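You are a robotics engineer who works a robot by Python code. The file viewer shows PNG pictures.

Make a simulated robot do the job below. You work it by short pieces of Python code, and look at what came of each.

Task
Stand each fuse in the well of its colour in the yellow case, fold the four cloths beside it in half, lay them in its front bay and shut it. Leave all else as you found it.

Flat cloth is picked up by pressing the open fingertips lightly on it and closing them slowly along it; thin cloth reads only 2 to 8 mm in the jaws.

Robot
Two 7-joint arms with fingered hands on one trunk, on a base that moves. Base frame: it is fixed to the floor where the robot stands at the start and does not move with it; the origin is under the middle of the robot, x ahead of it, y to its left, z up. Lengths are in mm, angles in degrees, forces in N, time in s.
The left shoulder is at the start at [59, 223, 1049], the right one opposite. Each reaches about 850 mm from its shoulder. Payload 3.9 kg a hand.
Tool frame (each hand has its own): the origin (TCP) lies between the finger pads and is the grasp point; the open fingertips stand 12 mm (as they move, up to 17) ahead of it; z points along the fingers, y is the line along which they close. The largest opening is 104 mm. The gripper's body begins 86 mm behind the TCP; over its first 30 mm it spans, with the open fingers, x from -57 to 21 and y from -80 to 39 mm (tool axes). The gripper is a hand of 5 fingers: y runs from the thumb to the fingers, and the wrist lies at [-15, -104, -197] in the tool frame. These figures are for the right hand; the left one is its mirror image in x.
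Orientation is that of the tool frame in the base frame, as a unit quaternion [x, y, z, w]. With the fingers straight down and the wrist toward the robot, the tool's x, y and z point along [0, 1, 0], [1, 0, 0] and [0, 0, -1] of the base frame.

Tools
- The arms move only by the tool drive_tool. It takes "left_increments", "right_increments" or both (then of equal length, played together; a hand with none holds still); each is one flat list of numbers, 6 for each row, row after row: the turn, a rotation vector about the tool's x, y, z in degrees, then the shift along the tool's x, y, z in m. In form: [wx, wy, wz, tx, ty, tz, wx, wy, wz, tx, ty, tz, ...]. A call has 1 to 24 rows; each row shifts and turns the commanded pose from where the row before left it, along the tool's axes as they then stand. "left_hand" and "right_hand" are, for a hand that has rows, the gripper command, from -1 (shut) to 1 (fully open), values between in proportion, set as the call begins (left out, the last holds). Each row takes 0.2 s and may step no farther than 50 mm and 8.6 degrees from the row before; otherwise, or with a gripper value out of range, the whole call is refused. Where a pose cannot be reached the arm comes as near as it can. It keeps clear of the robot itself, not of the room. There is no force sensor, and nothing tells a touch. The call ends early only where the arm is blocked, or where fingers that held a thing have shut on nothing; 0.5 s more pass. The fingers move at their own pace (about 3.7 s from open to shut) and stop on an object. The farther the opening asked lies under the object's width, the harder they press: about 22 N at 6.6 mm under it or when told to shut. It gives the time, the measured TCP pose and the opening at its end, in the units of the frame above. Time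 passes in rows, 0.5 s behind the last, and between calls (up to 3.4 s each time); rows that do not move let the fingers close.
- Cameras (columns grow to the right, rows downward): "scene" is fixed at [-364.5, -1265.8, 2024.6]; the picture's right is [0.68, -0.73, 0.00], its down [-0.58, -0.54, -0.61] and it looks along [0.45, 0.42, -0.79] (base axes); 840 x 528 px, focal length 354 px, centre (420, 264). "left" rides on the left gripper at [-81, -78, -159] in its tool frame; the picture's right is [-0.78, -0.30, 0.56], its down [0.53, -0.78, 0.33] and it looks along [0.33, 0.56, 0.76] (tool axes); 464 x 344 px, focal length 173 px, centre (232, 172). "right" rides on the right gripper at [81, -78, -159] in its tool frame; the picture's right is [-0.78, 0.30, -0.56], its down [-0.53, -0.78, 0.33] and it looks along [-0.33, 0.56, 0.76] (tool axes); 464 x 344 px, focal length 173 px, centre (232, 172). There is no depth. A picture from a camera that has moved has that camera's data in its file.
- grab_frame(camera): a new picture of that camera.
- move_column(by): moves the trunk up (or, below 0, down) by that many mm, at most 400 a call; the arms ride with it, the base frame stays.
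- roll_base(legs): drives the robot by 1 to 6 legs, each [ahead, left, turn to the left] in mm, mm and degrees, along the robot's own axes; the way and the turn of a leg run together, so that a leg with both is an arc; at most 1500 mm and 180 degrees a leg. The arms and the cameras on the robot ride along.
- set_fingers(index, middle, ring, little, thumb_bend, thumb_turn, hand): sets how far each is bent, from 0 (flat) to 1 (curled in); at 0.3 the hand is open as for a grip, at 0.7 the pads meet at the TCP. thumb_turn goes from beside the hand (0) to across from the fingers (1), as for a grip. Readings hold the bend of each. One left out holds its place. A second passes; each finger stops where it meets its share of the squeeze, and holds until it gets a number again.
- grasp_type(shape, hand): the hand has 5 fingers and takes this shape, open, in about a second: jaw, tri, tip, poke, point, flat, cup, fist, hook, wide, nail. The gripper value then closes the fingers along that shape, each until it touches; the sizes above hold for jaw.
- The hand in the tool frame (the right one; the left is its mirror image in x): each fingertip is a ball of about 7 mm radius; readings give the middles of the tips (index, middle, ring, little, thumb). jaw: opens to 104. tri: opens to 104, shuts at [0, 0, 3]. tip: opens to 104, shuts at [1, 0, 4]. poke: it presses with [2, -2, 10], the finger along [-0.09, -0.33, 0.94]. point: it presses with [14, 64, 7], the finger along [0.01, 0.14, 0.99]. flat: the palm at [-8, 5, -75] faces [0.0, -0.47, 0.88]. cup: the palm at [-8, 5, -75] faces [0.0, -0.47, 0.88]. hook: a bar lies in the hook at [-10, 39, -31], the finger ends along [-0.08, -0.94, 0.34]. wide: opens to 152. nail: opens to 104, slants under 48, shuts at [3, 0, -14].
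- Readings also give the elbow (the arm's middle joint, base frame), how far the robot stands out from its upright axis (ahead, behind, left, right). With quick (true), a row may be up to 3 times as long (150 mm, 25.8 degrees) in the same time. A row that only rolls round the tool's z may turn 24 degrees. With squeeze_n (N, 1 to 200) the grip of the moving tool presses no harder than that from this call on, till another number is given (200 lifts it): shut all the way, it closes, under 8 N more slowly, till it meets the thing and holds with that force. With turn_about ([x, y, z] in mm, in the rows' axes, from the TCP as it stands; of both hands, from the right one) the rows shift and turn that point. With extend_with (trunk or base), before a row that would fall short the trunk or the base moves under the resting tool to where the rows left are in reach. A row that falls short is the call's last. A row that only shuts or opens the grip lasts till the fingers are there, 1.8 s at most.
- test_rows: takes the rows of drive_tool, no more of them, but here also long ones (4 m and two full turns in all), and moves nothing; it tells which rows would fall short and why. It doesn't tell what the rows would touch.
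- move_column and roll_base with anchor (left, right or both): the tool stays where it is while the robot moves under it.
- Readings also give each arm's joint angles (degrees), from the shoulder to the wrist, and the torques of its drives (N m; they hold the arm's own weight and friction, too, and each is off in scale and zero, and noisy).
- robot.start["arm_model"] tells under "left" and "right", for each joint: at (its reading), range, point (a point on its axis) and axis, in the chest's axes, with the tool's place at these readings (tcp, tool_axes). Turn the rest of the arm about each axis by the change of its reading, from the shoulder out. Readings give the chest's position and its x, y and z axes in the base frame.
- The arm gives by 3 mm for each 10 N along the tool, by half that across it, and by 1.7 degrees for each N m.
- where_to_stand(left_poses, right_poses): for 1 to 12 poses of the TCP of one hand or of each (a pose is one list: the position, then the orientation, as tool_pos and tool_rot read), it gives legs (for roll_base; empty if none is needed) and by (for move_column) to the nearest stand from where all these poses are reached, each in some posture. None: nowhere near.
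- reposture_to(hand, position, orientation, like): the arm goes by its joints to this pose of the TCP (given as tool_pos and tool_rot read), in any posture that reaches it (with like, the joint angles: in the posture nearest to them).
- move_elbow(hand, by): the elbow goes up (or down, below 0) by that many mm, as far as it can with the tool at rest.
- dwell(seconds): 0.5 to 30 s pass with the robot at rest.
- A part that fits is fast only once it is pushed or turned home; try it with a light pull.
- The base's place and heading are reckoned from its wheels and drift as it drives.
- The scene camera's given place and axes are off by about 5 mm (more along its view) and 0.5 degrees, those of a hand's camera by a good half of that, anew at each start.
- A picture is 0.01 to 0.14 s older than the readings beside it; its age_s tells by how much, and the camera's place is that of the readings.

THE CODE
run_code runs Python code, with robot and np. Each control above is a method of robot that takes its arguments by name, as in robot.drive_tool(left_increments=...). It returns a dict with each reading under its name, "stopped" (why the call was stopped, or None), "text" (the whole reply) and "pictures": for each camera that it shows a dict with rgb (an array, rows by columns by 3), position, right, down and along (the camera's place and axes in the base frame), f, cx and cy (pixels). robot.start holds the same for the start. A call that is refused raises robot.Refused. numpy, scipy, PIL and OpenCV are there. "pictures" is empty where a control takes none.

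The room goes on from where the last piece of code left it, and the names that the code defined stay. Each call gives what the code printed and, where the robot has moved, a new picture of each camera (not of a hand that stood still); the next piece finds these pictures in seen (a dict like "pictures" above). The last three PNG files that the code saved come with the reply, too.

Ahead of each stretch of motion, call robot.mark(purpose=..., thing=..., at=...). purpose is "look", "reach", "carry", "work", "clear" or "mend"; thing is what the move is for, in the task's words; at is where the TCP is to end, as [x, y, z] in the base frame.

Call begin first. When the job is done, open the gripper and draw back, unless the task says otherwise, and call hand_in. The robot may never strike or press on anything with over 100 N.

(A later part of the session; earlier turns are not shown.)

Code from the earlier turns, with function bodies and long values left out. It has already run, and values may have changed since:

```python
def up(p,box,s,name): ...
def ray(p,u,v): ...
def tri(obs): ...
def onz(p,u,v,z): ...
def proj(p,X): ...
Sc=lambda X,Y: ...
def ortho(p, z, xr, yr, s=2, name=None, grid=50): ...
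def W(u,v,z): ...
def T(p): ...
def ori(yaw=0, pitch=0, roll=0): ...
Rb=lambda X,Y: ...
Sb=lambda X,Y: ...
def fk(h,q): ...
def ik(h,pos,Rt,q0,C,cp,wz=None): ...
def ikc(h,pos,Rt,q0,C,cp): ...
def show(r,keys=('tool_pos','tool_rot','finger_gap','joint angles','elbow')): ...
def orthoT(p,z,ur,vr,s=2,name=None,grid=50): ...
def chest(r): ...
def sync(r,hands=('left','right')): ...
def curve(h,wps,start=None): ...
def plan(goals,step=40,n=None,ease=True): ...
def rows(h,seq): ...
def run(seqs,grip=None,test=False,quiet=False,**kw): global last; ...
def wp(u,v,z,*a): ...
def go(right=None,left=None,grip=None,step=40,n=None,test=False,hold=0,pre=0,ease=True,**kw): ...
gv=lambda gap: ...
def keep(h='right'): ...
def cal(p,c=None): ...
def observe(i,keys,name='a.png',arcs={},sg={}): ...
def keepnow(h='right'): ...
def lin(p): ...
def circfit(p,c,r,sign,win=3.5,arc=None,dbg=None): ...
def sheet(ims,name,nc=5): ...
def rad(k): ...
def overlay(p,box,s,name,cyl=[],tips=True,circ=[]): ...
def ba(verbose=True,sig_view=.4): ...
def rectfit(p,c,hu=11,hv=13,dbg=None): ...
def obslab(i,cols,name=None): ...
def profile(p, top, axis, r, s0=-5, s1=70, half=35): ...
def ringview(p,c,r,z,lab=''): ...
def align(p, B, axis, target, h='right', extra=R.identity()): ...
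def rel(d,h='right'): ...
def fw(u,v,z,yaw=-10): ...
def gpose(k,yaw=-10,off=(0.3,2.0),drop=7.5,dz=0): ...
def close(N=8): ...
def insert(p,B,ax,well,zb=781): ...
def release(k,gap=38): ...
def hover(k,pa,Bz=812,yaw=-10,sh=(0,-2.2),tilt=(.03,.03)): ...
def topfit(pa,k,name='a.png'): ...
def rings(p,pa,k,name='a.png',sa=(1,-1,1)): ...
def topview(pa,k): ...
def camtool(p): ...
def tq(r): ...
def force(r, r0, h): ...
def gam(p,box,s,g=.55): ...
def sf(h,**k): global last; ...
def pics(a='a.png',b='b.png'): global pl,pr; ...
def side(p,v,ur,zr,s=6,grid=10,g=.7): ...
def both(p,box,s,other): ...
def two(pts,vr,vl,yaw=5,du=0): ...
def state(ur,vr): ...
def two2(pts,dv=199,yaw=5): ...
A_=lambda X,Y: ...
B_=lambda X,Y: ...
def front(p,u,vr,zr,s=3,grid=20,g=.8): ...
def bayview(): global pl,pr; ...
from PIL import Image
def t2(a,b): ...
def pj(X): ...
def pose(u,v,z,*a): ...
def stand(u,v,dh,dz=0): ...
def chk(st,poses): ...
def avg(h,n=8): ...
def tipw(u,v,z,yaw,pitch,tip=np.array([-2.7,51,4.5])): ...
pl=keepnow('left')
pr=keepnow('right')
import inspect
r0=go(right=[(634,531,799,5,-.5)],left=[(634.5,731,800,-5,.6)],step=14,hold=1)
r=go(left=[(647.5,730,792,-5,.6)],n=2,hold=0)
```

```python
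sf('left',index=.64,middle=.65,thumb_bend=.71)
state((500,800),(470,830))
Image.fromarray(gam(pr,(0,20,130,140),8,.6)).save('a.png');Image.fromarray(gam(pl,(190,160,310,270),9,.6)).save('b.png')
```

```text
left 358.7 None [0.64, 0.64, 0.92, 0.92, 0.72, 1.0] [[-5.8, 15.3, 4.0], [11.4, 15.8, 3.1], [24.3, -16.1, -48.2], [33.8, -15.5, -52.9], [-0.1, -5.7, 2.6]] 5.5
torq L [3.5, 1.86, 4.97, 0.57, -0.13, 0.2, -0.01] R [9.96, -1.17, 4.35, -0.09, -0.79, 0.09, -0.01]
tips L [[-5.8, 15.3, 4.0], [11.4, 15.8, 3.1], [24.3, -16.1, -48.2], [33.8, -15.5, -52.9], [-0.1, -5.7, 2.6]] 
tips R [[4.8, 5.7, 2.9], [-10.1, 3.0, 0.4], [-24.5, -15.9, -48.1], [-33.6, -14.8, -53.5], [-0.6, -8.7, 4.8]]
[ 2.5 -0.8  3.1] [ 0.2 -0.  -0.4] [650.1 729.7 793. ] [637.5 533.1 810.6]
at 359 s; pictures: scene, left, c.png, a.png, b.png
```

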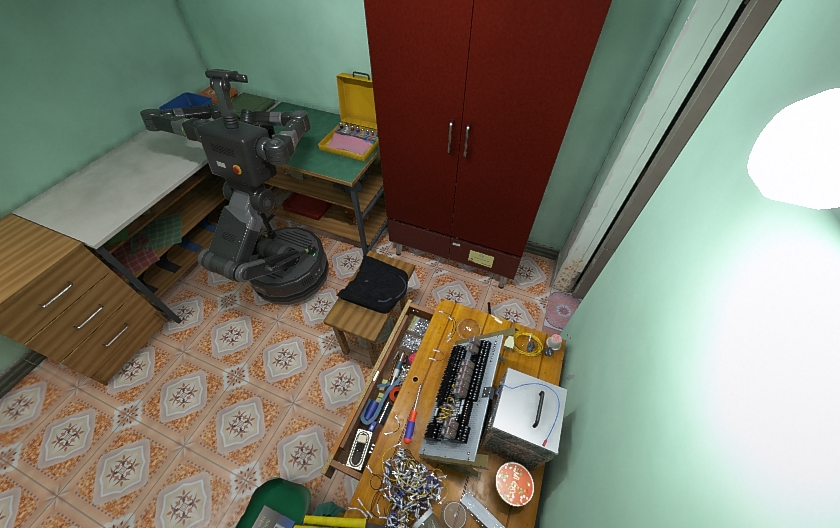

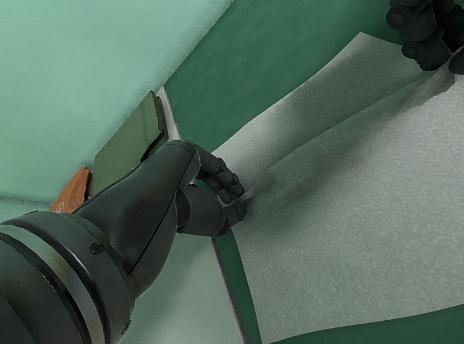

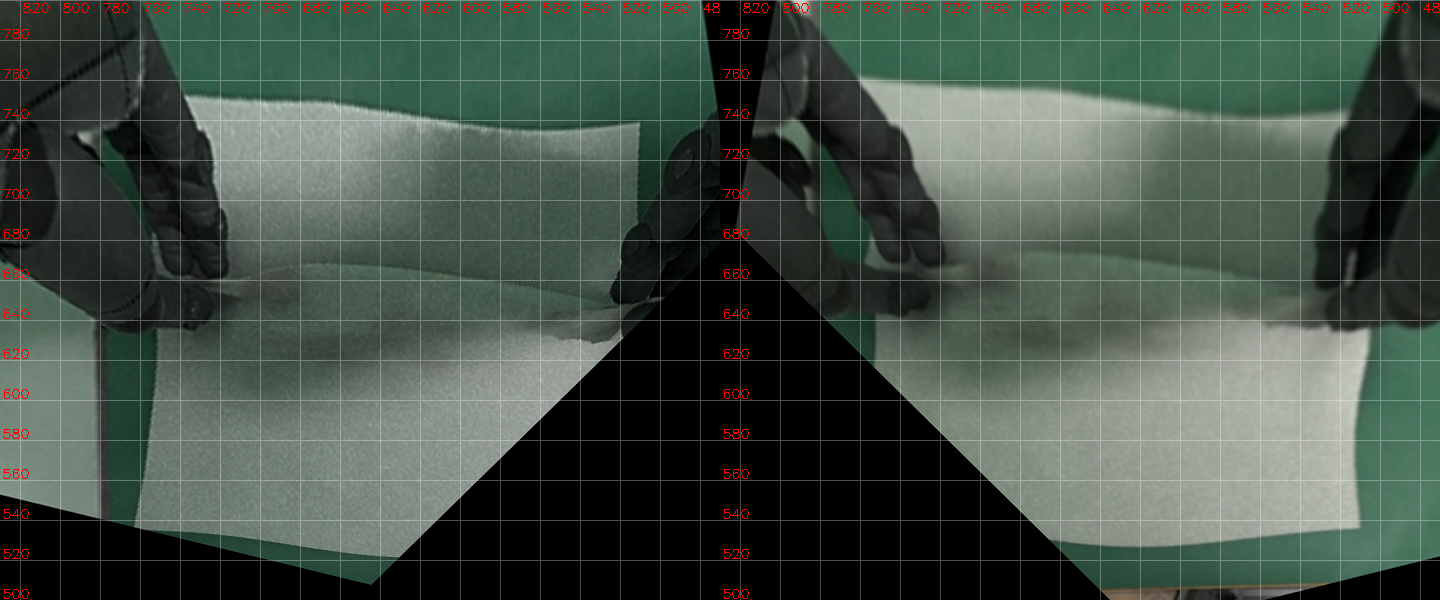

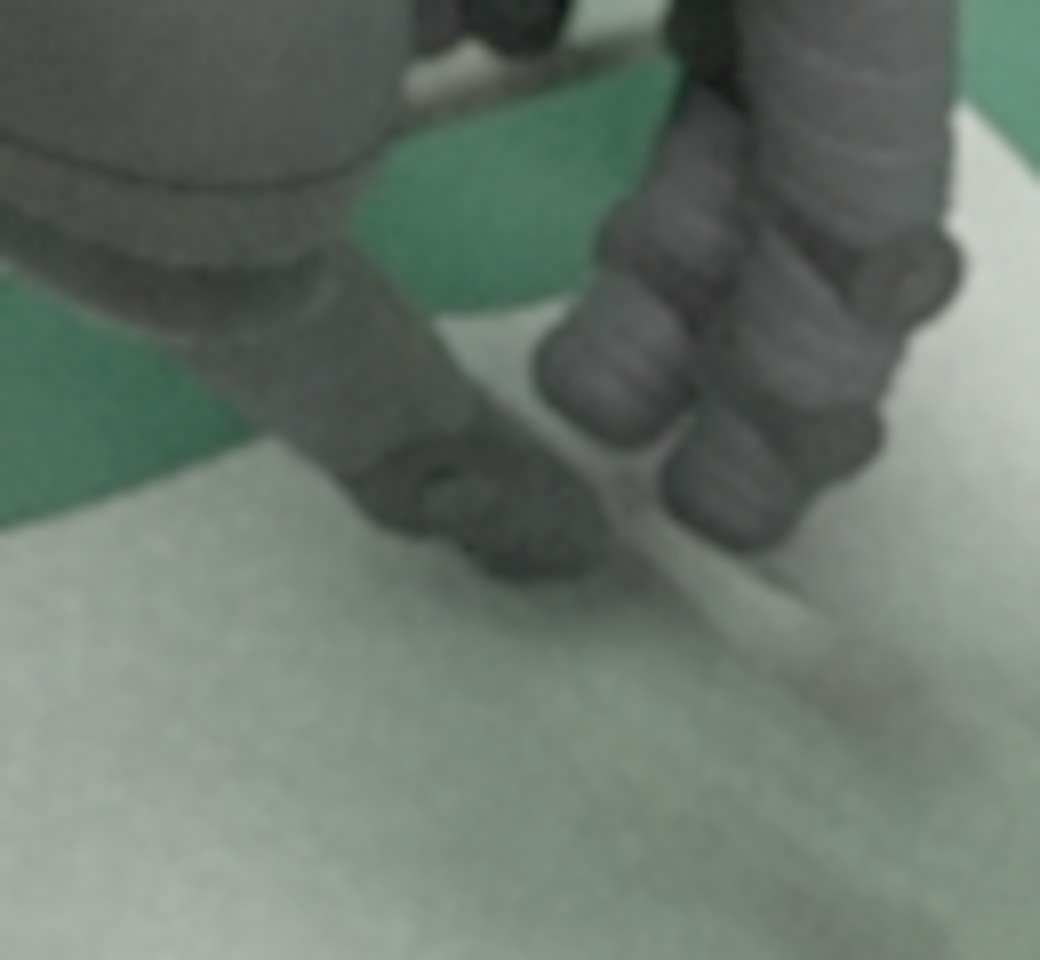

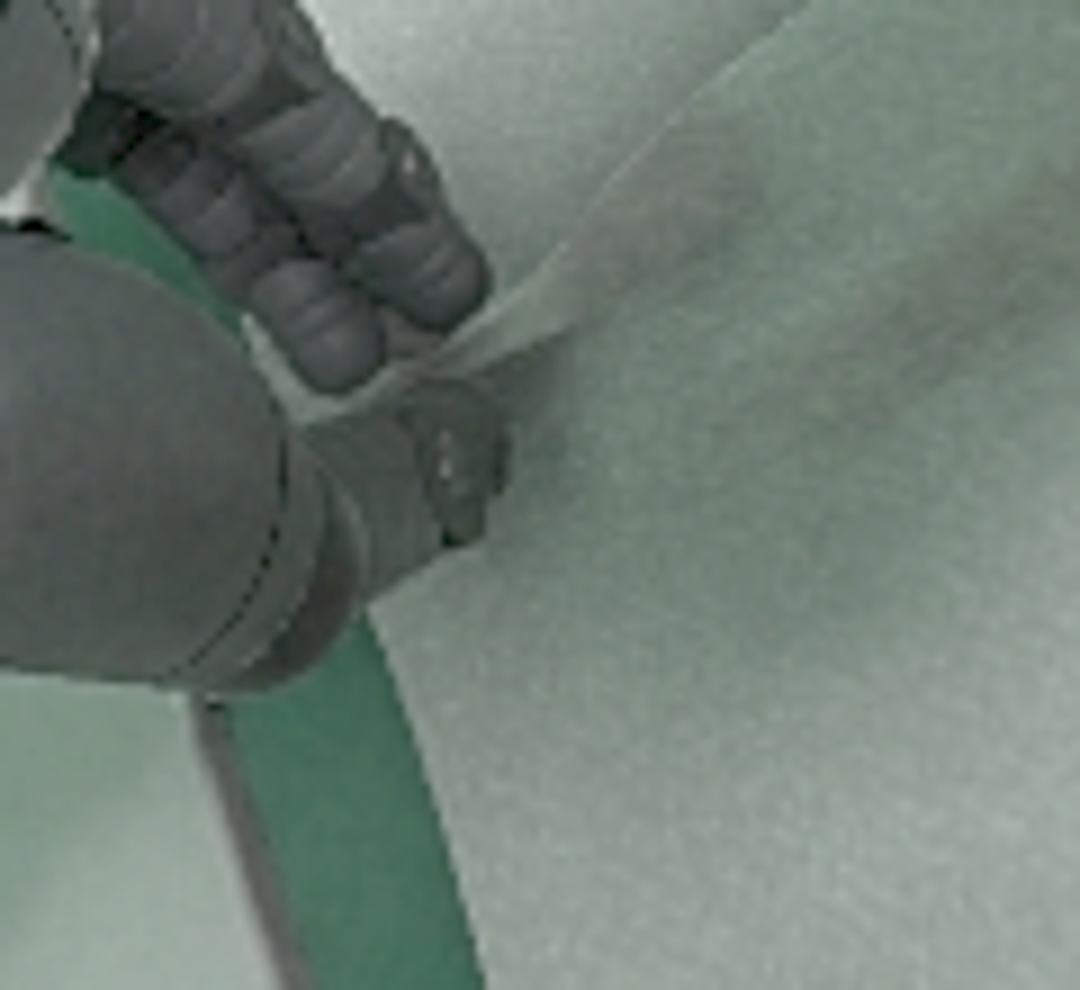

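```python
sf('left',index=.72,middle=.72,thumb_bend=.735)
state((500,800),(470,830))
Image.fromarray(gam(pr,(0,20,130,140),8,.6)).save('a.png');Image.fromarray(gam(pl,(190,160,310,270),9,.6)).save('b.png')
```

```text
left 359.7 None [0.68, 0.7, 0.92, 0.92, 0.71, 1.0] [[-6.2, 9.9, 4.5], [11.1, 7.4, 2.8], [24.3, -16.1, -48.2], [33.8, -15.5, -52.9], [-1.1, -7.0, 2.9]] 1.9
torq L [4.08, 1.47, 5.35, 0.68, -0.02, 0.09, -0.14] R [9.85, -0.91, 4.54, -0.33, -0.8, 0.09, -0.07]
tips L [[-6.2, 9.9, 4.5], [11.1, 7.4, 2.8], [24.3, -16.1, -48.2], [33.8, -15.5, -52.9], [-1.1, -7.0, 2.9]] 
tips R [[4.8, 5.7, 2.9], [-10.1, 3.0, 0.4], [-24.5, -15.9, -48.1], [-33.6, -14.8, -53.5], [-0.6, -8.7, 4.8]]
[ 2.  -0.3  2.3] [-0.4 -0.2 -0.2] [649.8 729.8 792.6] [637.6 533.2 810.7]
at 360 s; pictures: scene, left, c.png, a.png, b.png
```

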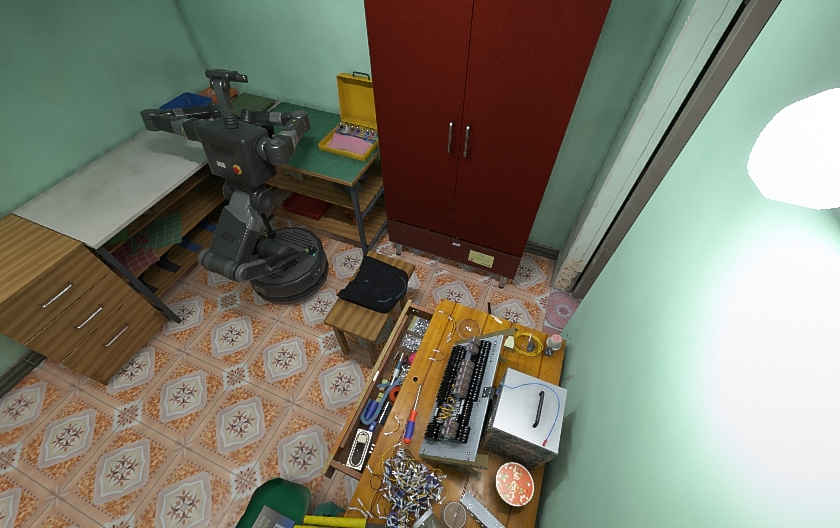

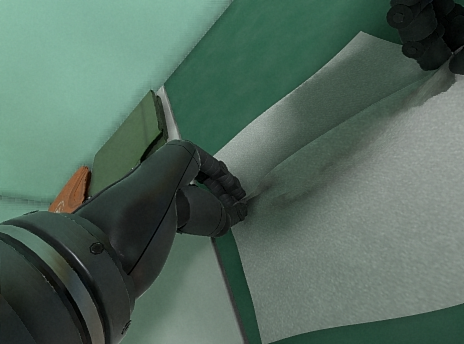

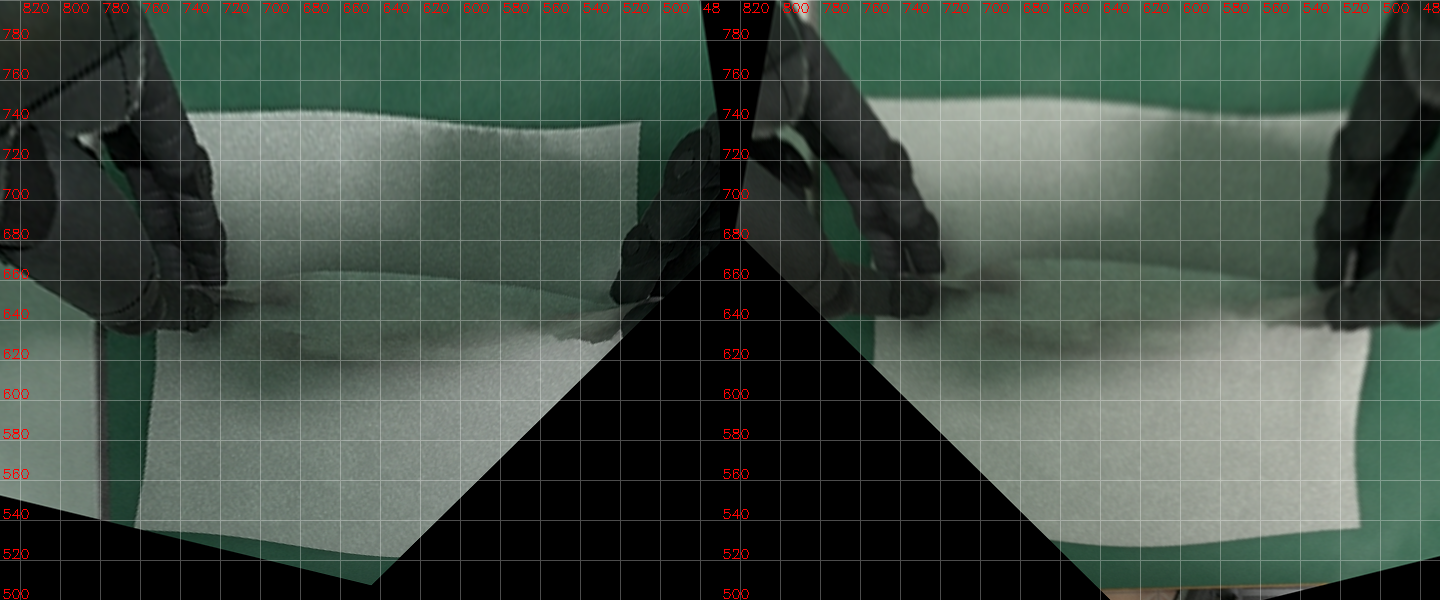

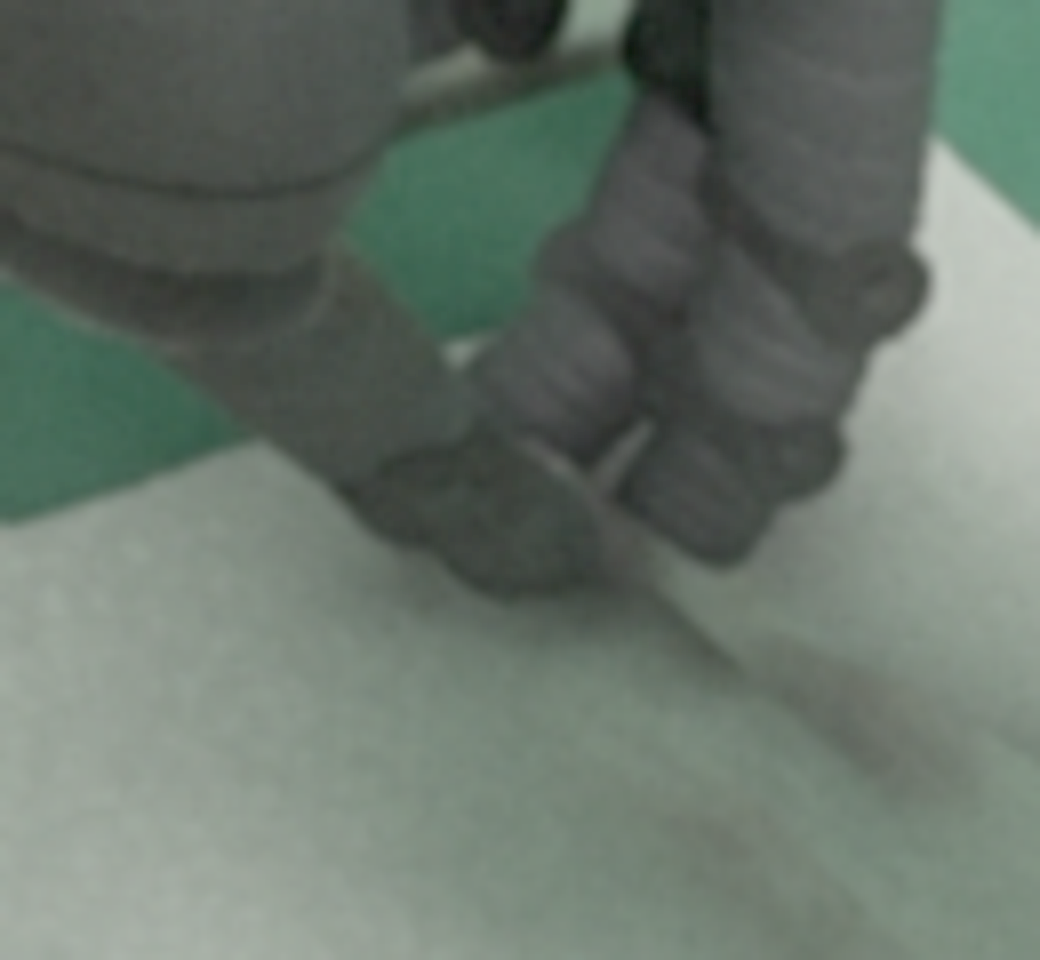

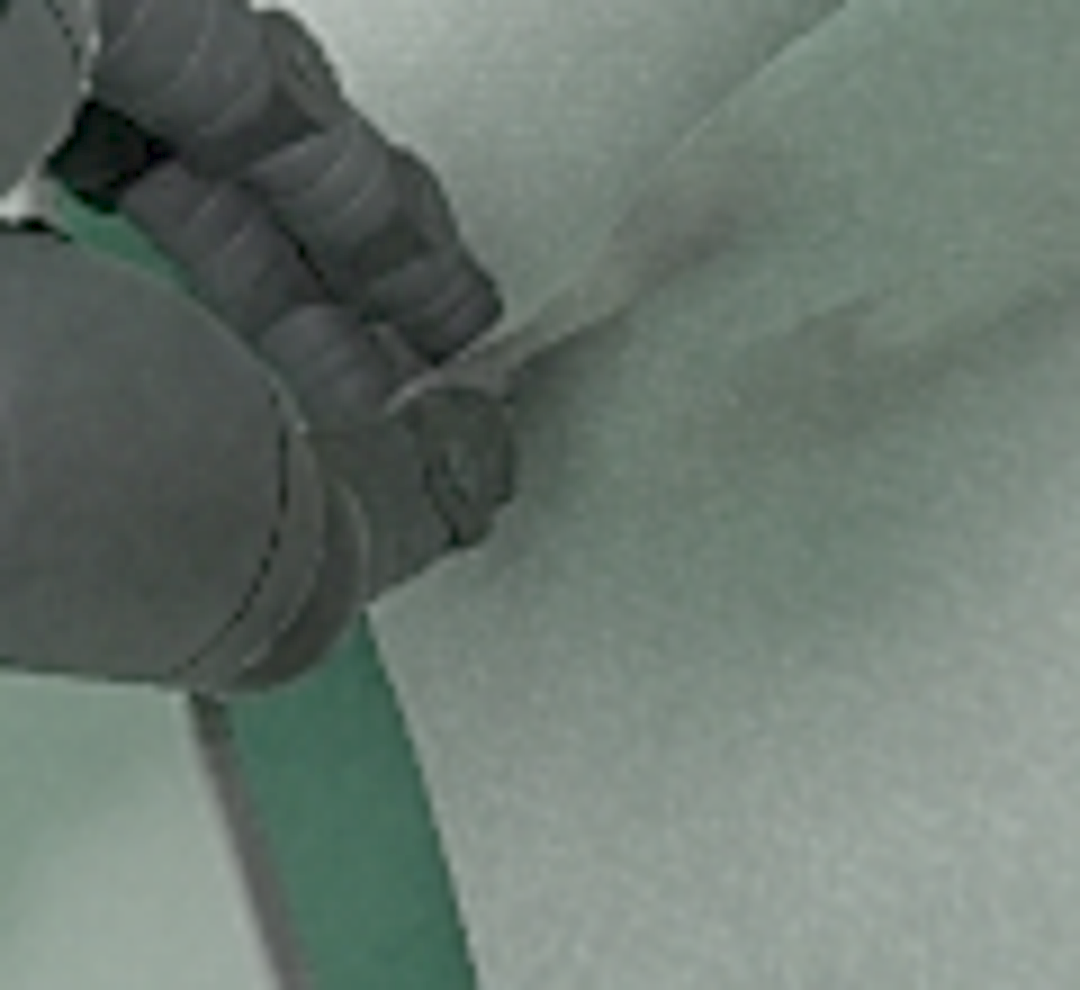

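```python
robot.mark(purpose='work',thing='white cloth',at=list(W(645,535,950)))
sf('left',index=.73,middle=.73,thumb_bend=.73)
r=go(right=[(639,534,818,5,-.5),(642,535,850,5,0),(645,535,950,5,0)],left=[(647,729,812,-5,.6),(646,728,850,-5,0),(645,728,951,-5,0)],step=18,hold=2);last=r
tq(r)
pr=keepnow('right');pl=keepnow('left')
Image.fromarray(gam(pl,(170,0,464,344),3,.8)).save('a.png');Image.fromarray(gam(pr,(0,0,300,344),3,.8)).save('b.png')
```

```text
left 360.6 None [0.7, 0.71, 0.92, 0.92, 0.71, 1.0] [[-5.6, 9.2, 3.5], [11.2, 5.9, 2.2], [24.3, -16.1, -48.2], [33.8, -15.5, -52.9], [-1.1, -7.0, 2.9]] 1.2
left t 363.8 T [645.6 729.  949.8] err [ 0.6  1.  -1.2] 0.21 gap 0.9 q [104.  96. -72. 126.  86. -75.  27.] elb [ 291.  887. 1049.]
right t 363.8 T [644.8 534.7 949.5] err [-0.2 -0.3 -0.5] 0.24 gap 0.3 q [ 122.  -14.  -88.   90. -106.   92.  -81.] elb [ 594.  209. 1160.]
torq L [5.79, -1.43, 6.59, -1.19, -0.32, 0.93, -0.02] R [9.94, 4.19, 4.39, -2.68, -0.8, 0.1, -0.06]
tips L [[-5.7, 5.8, 1.7], [11.4, 4.3, 0.4], [24.3, -16.1, -48.2], [33.8, -15.5, -52.9], [-0.2, -9.1, 2.8]] 
tips R [[4.8, 5.7, 2.9], [-10.1, 3.0, 0.4], [-24.5, -15.9, -48.1], [-33.6, -14.8, -53.5], [-0.6, -8.7, 4.8]]
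at 364 s; pictures: scene, right, left, a.png, b.png
```

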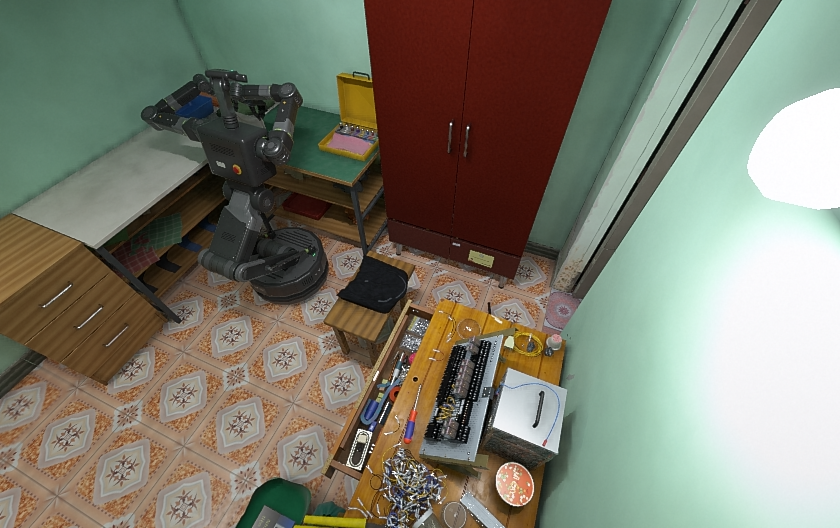

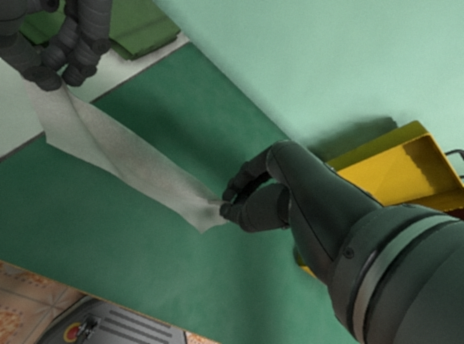

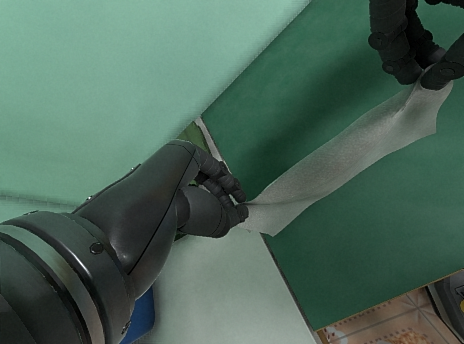

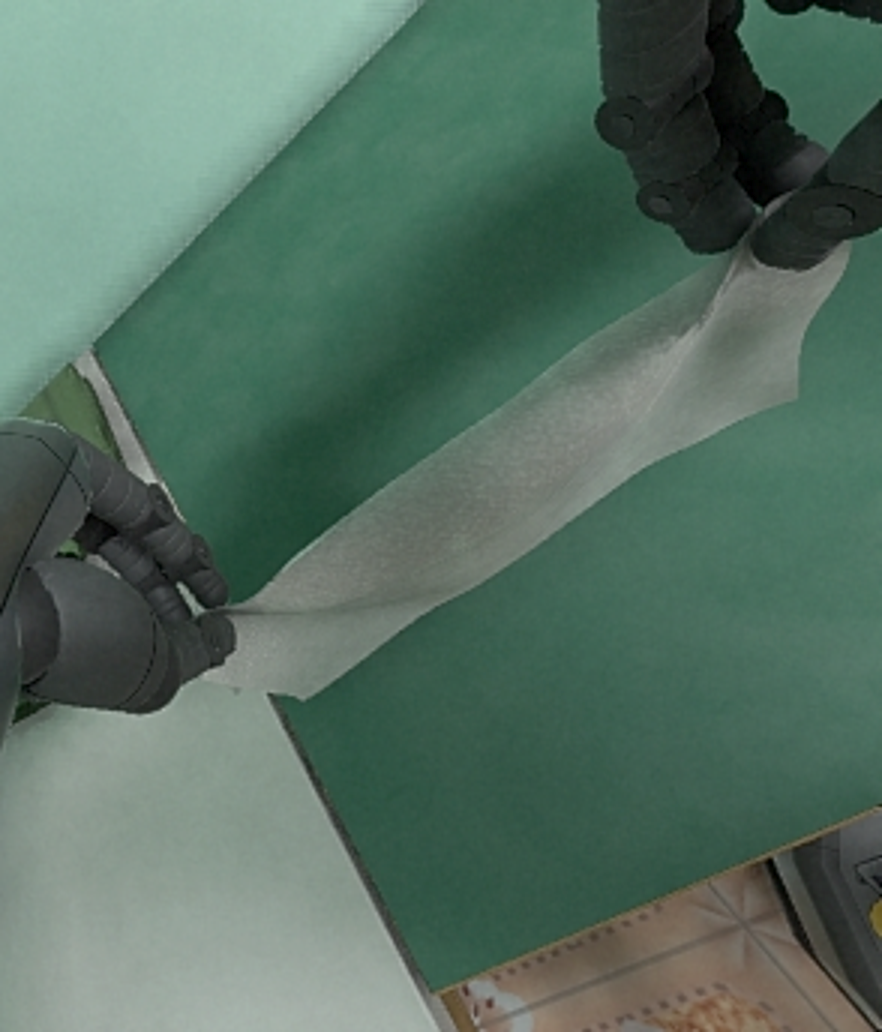

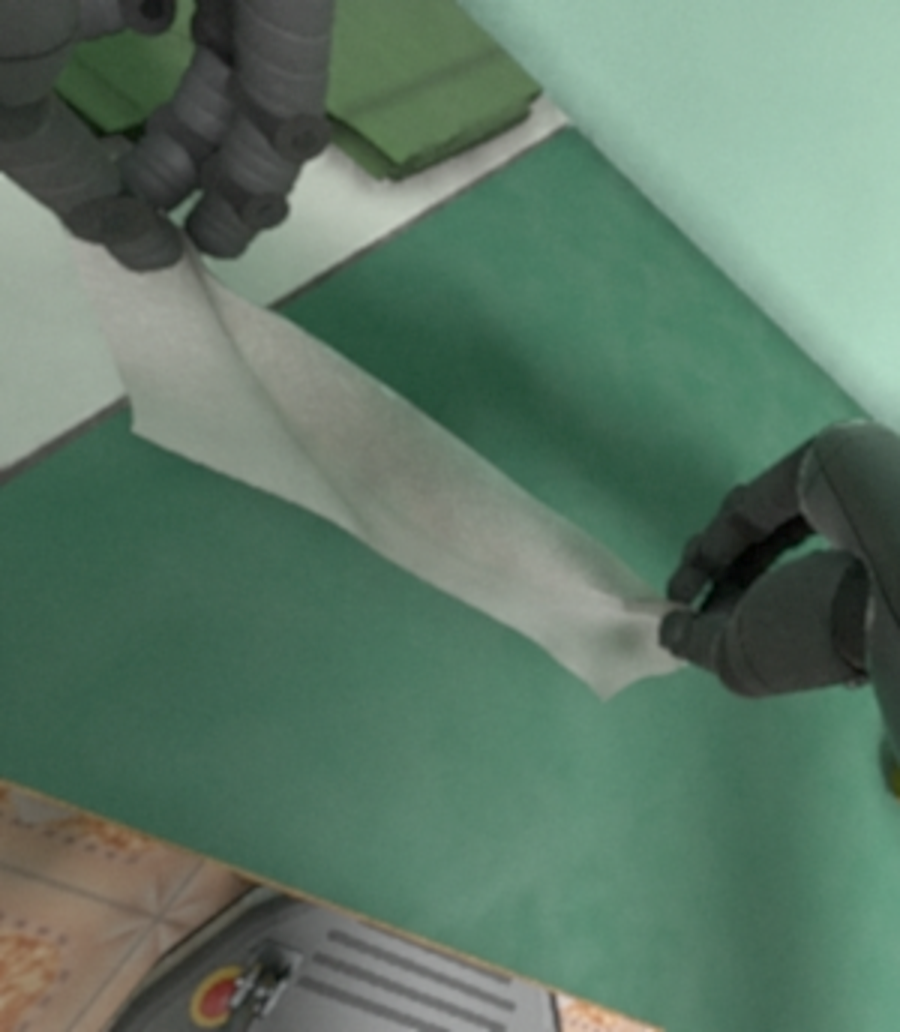

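```python
L=cal(pl);Rr=cal(pr)
print('near-left',t2((170+305/3,699/3),(133/3,431/3)))
print('near-right',t2((170+797/3,399/3),(605/3,700/3)))
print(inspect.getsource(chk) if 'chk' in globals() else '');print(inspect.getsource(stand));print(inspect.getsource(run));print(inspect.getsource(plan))
print({k:last[k] for k in last if k not in('pictures','text')})
Image.fromarray(gam(avg('left'),(200,170,320,260),9,.7)).save('a.png');Image.fromarray(gam(avg('right'),(150,160,270,260),9,.7)).save('b.png')
```

```text
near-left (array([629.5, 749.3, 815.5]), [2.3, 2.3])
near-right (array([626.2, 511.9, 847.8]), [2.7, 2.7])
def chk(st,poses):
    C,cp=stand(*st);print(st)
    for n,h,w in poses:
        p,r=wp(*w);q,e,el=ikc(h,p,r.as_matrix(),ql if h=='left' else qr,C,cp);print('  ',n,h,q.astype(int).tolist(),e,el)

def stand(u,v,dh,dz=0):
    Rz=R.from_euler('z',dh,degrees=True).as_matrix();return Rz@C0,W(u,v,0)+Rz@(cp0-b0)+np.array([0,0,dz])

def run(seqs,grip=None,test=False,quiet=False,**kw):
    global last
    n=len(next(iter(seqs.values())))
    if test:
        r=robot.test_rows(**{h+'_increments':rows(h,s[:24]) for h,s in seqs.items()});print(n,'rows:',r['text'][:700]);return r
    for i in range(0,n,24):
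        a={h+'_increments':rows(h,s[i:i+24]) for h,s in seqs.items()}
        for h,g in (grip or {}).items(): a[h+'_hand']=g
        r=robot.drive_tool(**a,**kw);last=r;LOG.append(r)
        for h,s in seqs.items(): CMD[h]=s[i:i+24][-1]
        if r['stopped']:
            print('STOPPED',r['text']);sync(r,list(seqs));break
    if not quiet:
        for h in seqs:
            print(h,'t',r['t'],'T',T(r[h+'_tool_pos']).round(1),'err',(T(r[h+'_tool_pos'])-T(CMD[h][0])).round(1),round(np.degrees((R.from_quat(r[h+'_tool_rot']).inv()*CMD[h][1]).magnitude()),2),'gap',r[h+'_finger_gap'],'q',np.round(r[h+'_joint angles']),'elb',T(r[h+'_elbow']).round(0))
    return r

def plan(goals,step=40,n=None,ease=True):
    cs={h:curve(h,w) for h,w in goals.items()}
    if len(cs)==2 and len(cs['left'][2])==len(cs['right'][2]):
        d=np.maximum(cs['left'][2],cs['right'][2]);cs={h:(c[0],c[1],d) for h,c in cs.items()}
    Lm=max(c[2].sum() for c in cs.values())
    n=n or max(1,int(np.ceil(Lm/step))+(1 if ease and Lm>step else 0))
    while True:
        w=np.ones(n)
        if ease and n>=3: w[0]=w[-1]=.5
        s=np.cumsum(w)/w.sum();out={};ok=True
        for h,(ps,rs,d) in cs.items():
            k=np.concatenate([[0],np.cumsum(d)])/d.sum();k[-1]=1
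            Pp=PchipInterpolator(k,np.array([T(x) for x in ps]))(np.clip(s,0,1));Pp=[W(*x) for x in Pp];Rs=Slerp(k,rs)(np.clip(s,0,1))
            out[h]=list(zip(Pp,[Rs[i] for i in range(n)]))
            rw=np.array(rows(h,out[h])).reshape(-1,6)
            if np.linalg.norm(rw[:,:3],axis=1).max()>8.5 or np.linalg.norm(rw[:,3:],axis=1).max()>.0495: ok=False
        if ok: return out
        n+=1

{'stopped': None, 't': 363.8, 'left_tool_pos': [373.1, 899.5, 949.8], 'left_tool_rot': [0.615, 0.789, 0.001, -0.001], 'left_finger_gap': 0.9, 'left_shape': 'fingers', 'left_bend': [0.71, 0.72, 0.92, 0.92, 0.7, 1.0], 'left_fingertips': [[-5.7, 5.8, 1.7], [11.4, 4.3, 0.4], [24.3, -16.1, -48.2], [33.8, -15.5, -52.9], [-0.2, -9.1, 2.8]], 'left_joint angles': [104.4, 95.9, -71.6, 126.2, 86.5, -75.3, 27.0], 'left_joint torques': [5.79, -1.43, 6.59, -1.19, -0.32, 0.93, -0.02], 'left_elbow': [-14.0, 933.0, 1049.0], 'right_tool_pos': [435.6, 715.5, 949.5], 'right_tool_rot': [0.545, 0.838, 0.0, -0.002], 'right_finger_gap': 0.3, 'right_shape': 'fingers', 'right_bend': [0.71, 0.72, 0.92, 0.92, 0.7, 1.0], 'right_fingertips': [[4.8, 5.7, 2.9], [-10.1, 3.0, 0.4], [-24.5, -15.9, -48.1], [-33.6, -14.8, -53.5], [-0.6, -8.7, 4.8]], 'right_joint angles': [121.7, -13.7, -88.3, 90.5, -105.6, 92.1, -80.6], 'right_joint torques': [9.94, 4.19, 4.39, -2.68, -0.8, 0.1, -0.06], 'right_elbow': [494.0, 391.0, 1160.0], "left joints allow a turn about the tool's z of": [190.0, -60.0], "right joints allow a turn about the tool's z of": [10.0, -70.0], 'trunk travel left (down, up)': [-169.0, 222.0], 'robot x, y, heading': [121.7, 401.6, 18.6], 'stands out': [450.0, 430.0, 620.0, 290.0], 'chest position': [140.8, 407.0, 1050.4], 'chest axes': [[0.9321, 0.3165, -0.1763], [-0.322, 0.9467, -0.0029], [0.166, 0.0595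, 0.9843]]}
at 366 s; pictures: a.png, b.png
```

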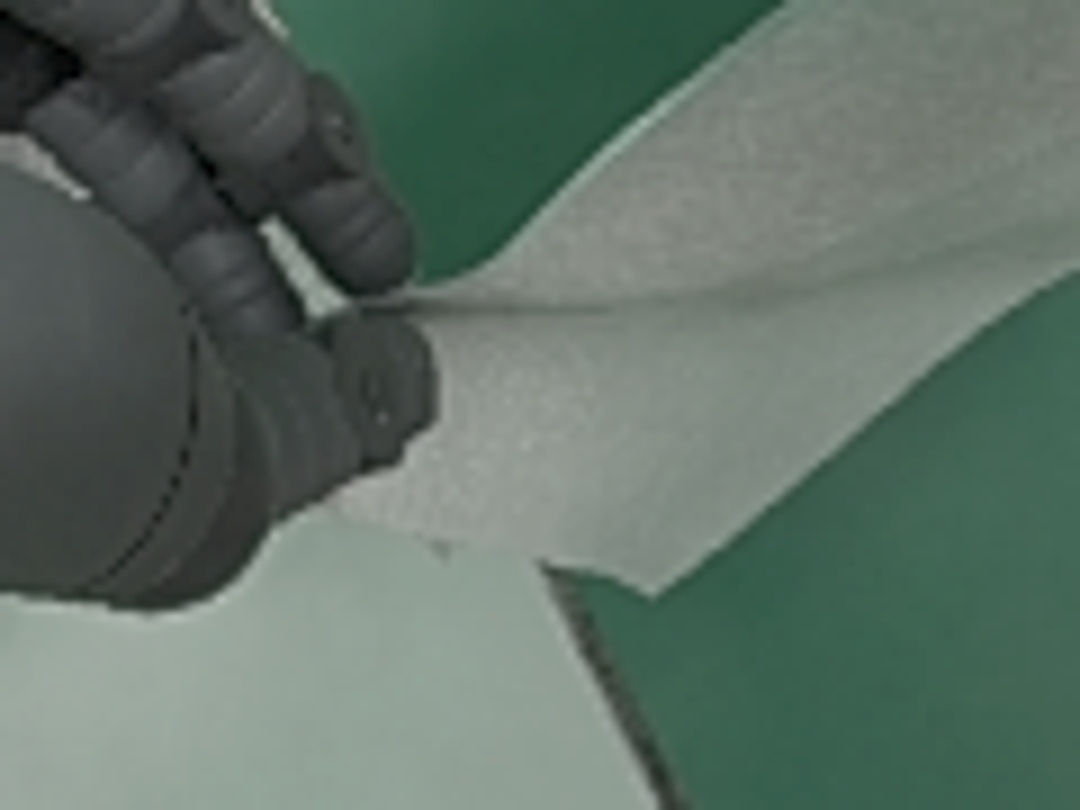

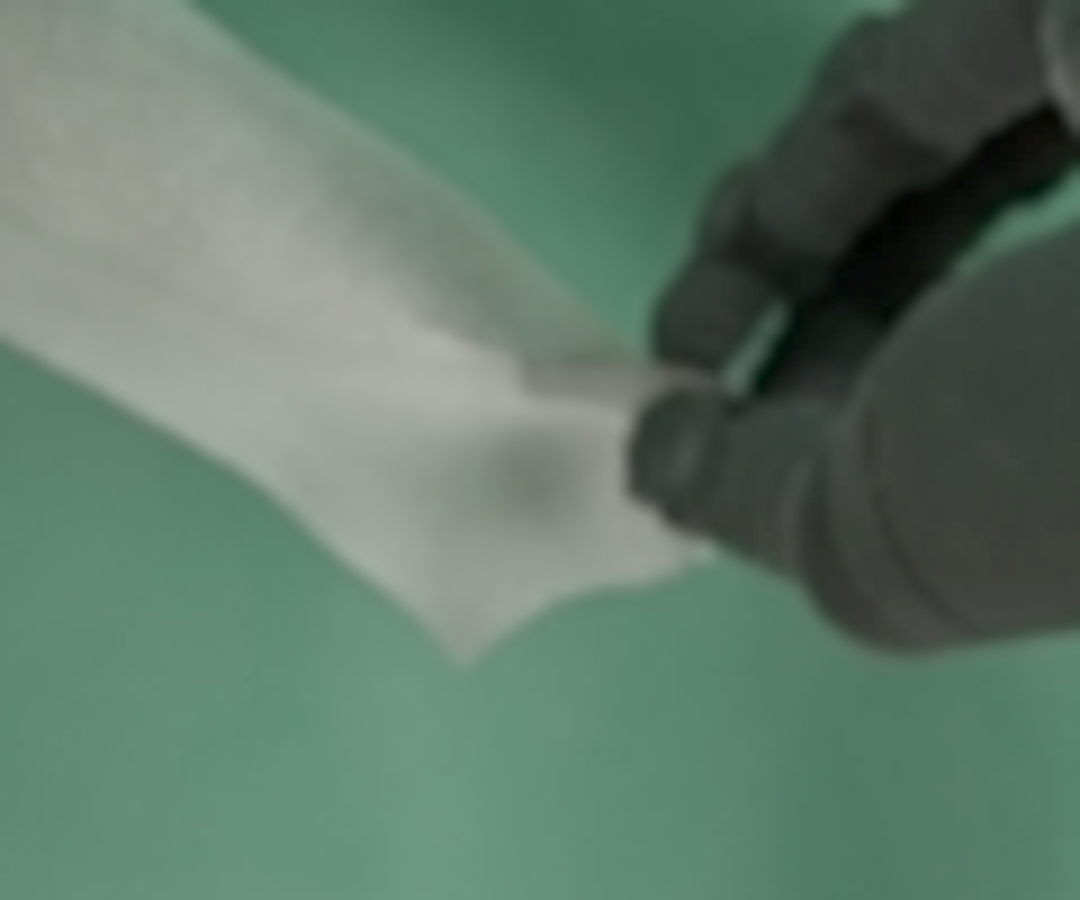

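```python
pts=[(622,926,0),(634,899,0),(682,860,-1),(733,818,-3),(756,800,-3)]
Rp=[(u,535,z,5,p) for u,z,p in pts];Lp=[(u,729,z+1,-5,p) for u,z,p in pts]
t=go(right=Rp,left=Lp,step=18,test=True)
if 'every row is in reach' in t['text']:
    robot.mark(purpose='mend',thing='white cloth',at=list(W(756,729,801)))
    r=go(right=Rp,left=Lp,step=18,hold=1);last=r
    state((570,830),(470,830))
```

```text
14 rows: every row is in reach
left fingertips at the last pose, as now bent (base frame): [[485.0, 932.0, 798.0], [478.0, 948.0, 800.0], [459.0, 956.0, 849.0], [458.0, 966.0, 854.0], [469.0, 933.0, 798.0]]
right fingertips at the last pose, as now bent (base frame): [[543.0, 759.0, 797.0], [547.0, 744.0, 799.0], [538.0, 725.0, 848.0], [543.0, 716.0, 853.0], [532.0, 749.0, 796.0]]
left t 369.2 T [757.3 729.6 800.1] err [ 1.3  0.6 -0.9] 0.25 gap 0.6 q [ 94.  79. -90. 107.  71. -54.  29.] elb [ 388.  876. 1035.]
right t 369.2 T [755.8 535.2 799.5] err [-0.2  0.2 -0.5] 0.14 gap 0.4 q [  96.  -14.  -93.   71. -127.   82.  -96.] elb [ 615.  210. 1021.]
torq L [10.59, 0.69, 7.64, -0.04, -0.24, 0.92, -0.06] R [11.75, -0.36, 4.25, -0.39, -0.85, -0.09, -0.01]
tips L [[-5.7, 5.8, 1.7], [10.7, 2.6, 0.0], [24.3, -16.1, -48.2], [33.8, -15.5, -52.9], [-0.2, -9.1, 2.8]] 
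tips R [[4.8, 5.7, 2.9], [-10.1, 3.0, 0.4], [-24.5, -15.9, -48.1], [-33.6, -14.8, -53.5], [-0.6, -8.7, 4.8]]
[-1.5 -0.4 -6.5] [-0.7  1.1 -2.9] [757.3 729.6 800.1] [755.8 535.2 799.5]
at 369 s; pictures: scene, right, left, a.png, b.png, c.png
```

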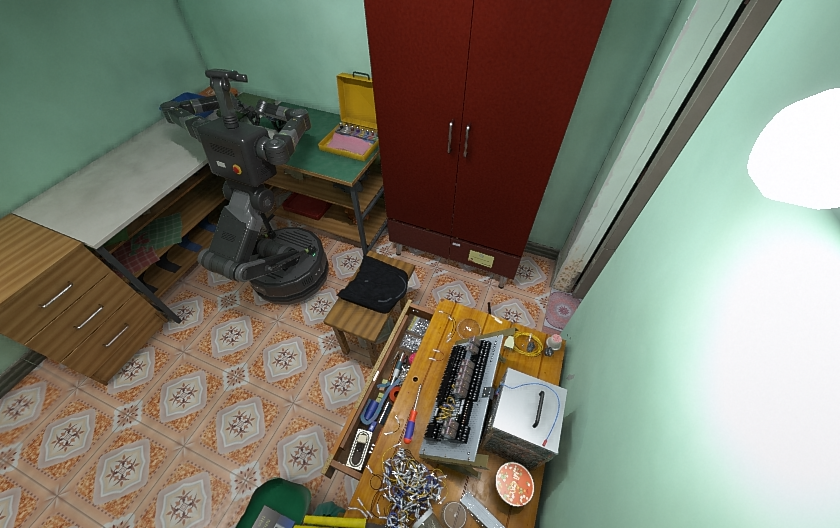

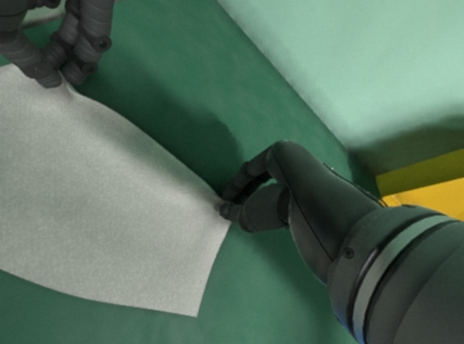

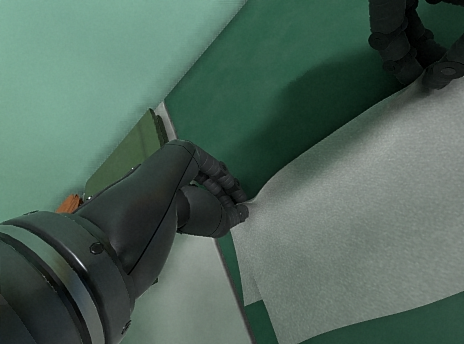

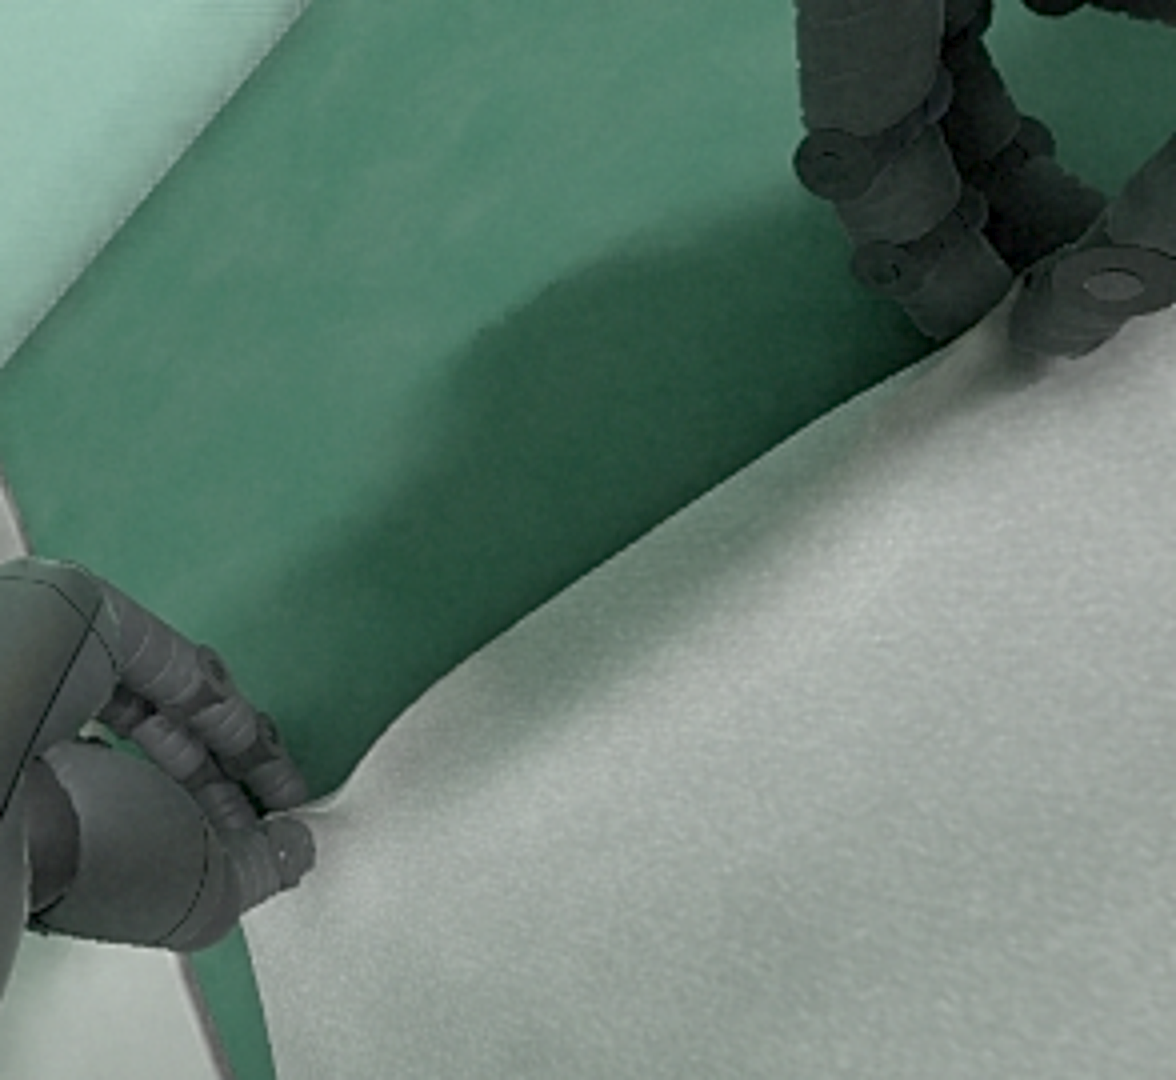

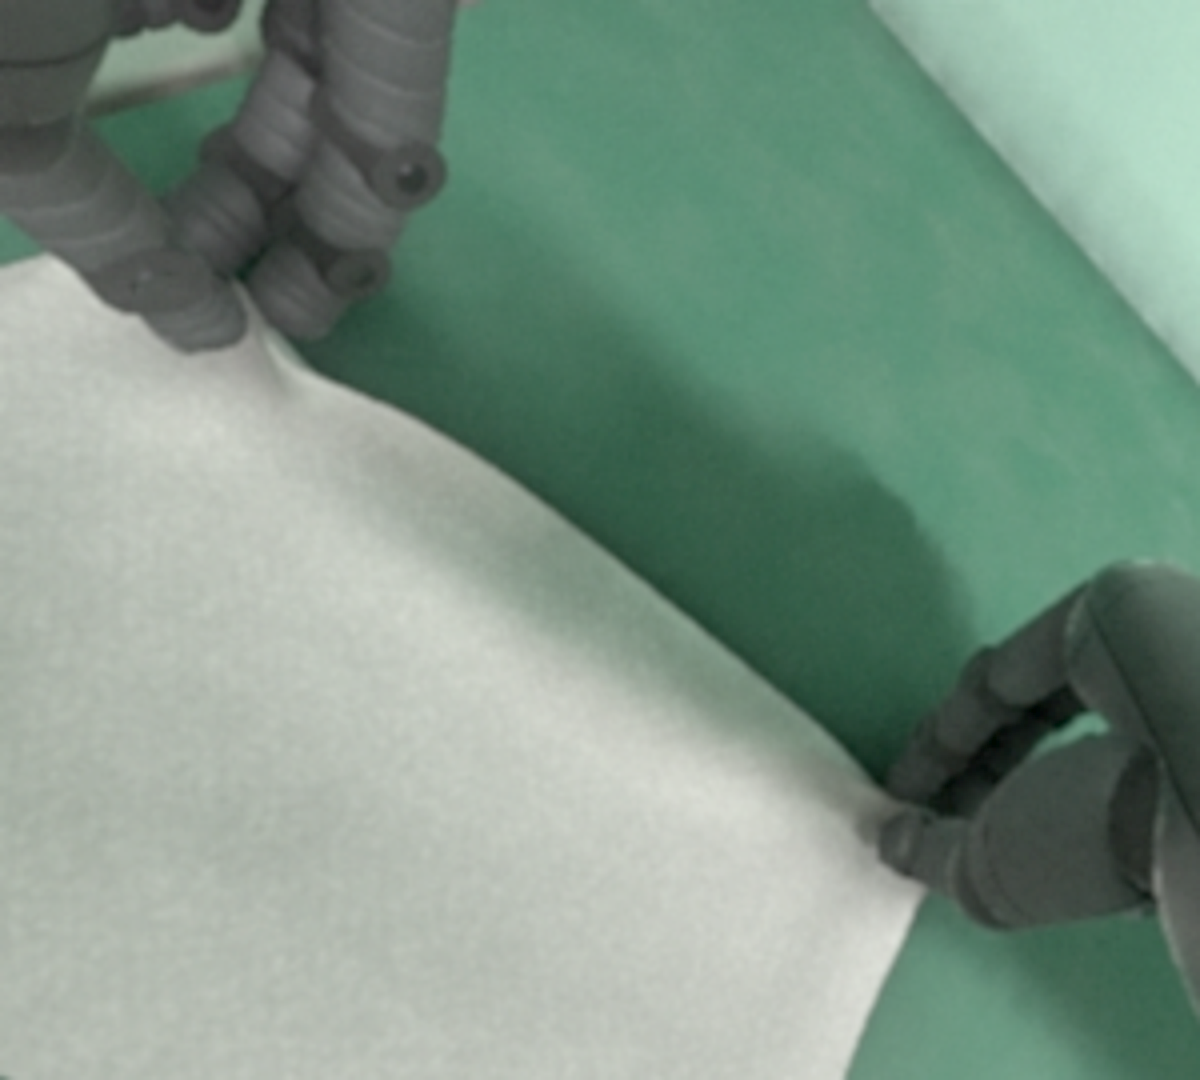

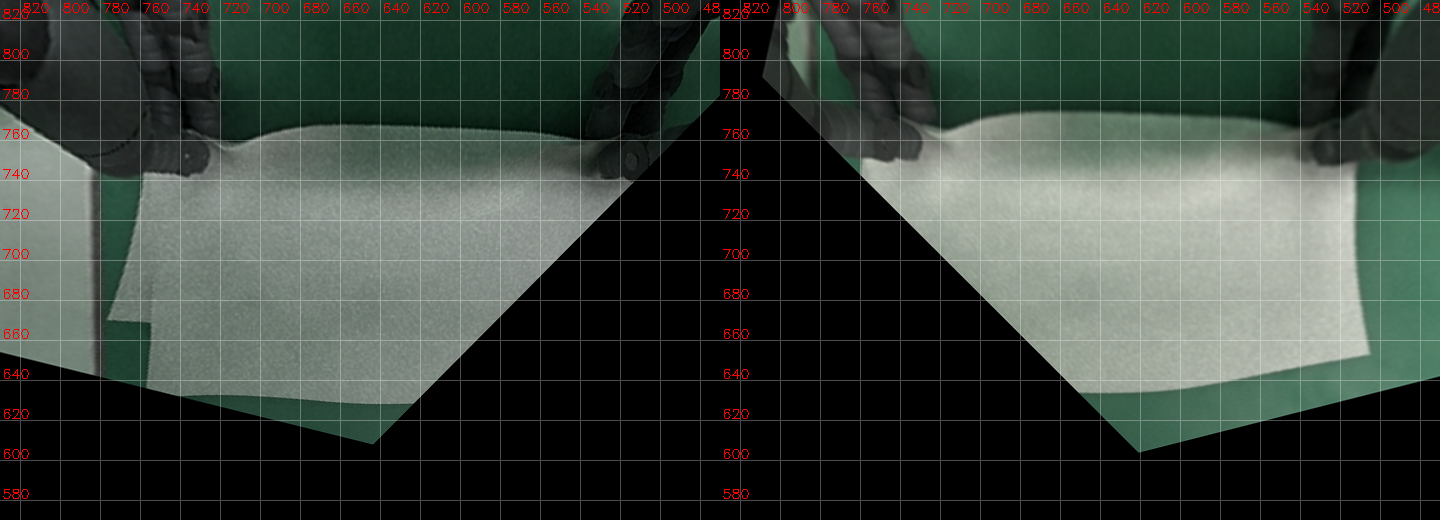

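```python
sf('left',index=.64,middle=.64,thumb_bend=.64)
r=go(left=[(759,730,812,-5,-1),(767,731,816,-5,.6)],n=3,hold=0);last=r
sf('left',index=.665,middle=.665,thumb_bend=.43)
state((570,830),(470,830))
```

```text
left 370.1 None [0.65, 0.65, 0.92, 0.92, 0.65, 1.0] [[-5.3, 14.8, 4.2], [10.9, 14.0, 4.5], [24.3, -16.1, -48.2], [33.8, -15.5, -52.9], [-0.4, -15.5, 3.1]] 15.6
left t 371.2 T [768.  731.7 814.9] err [ 1.   0.7 -1.1] 0.17 gap 15.8 q [ 94.  79. -89. 107.  70. -52.  29.] elb [ 386.  877. 1036.]
left 372.1 None [0.66, 0.66, 0.92, 0.92, 0.46, 1.0] [[-6.4, 13.0, 3.5], [11.1, 12.4, 3.6], [24.3, -16.1, -48.2], [33.8, -15.5, -52.9], [-0.4, -41.8, 2.9]] 40.4
torq L [10.96, 0.47, 8.0, 0.38, -0.29, 0.85, -0.04] R [11.7, -0.71, 4.33, -0.42, -0.76, -0.06, -0.03]
tips L [[-6.4, 13.0, 3.5], [11.1, 12.4, 3.6], [24.3, -16.1, -48.2], [33.8, -15.5, -52.9], [-0.4, -41.8, 2.9]] 
tips R [[4.8, 5.7, 2.9], [-10.1, 3.0, 0.4], [-24.5, -15.9, -48.1], [-33.6, -14.8, -53.5], [-0.6, -8.7, 4.8]]
[-0.8  0.3 -7.5] [-0.5  0.8 -2.9] [768.3 731.5 815.5] [755.9 535.2 799.5]
at 372 s; pictures: scene, left, a.png, b.png, c.png
```

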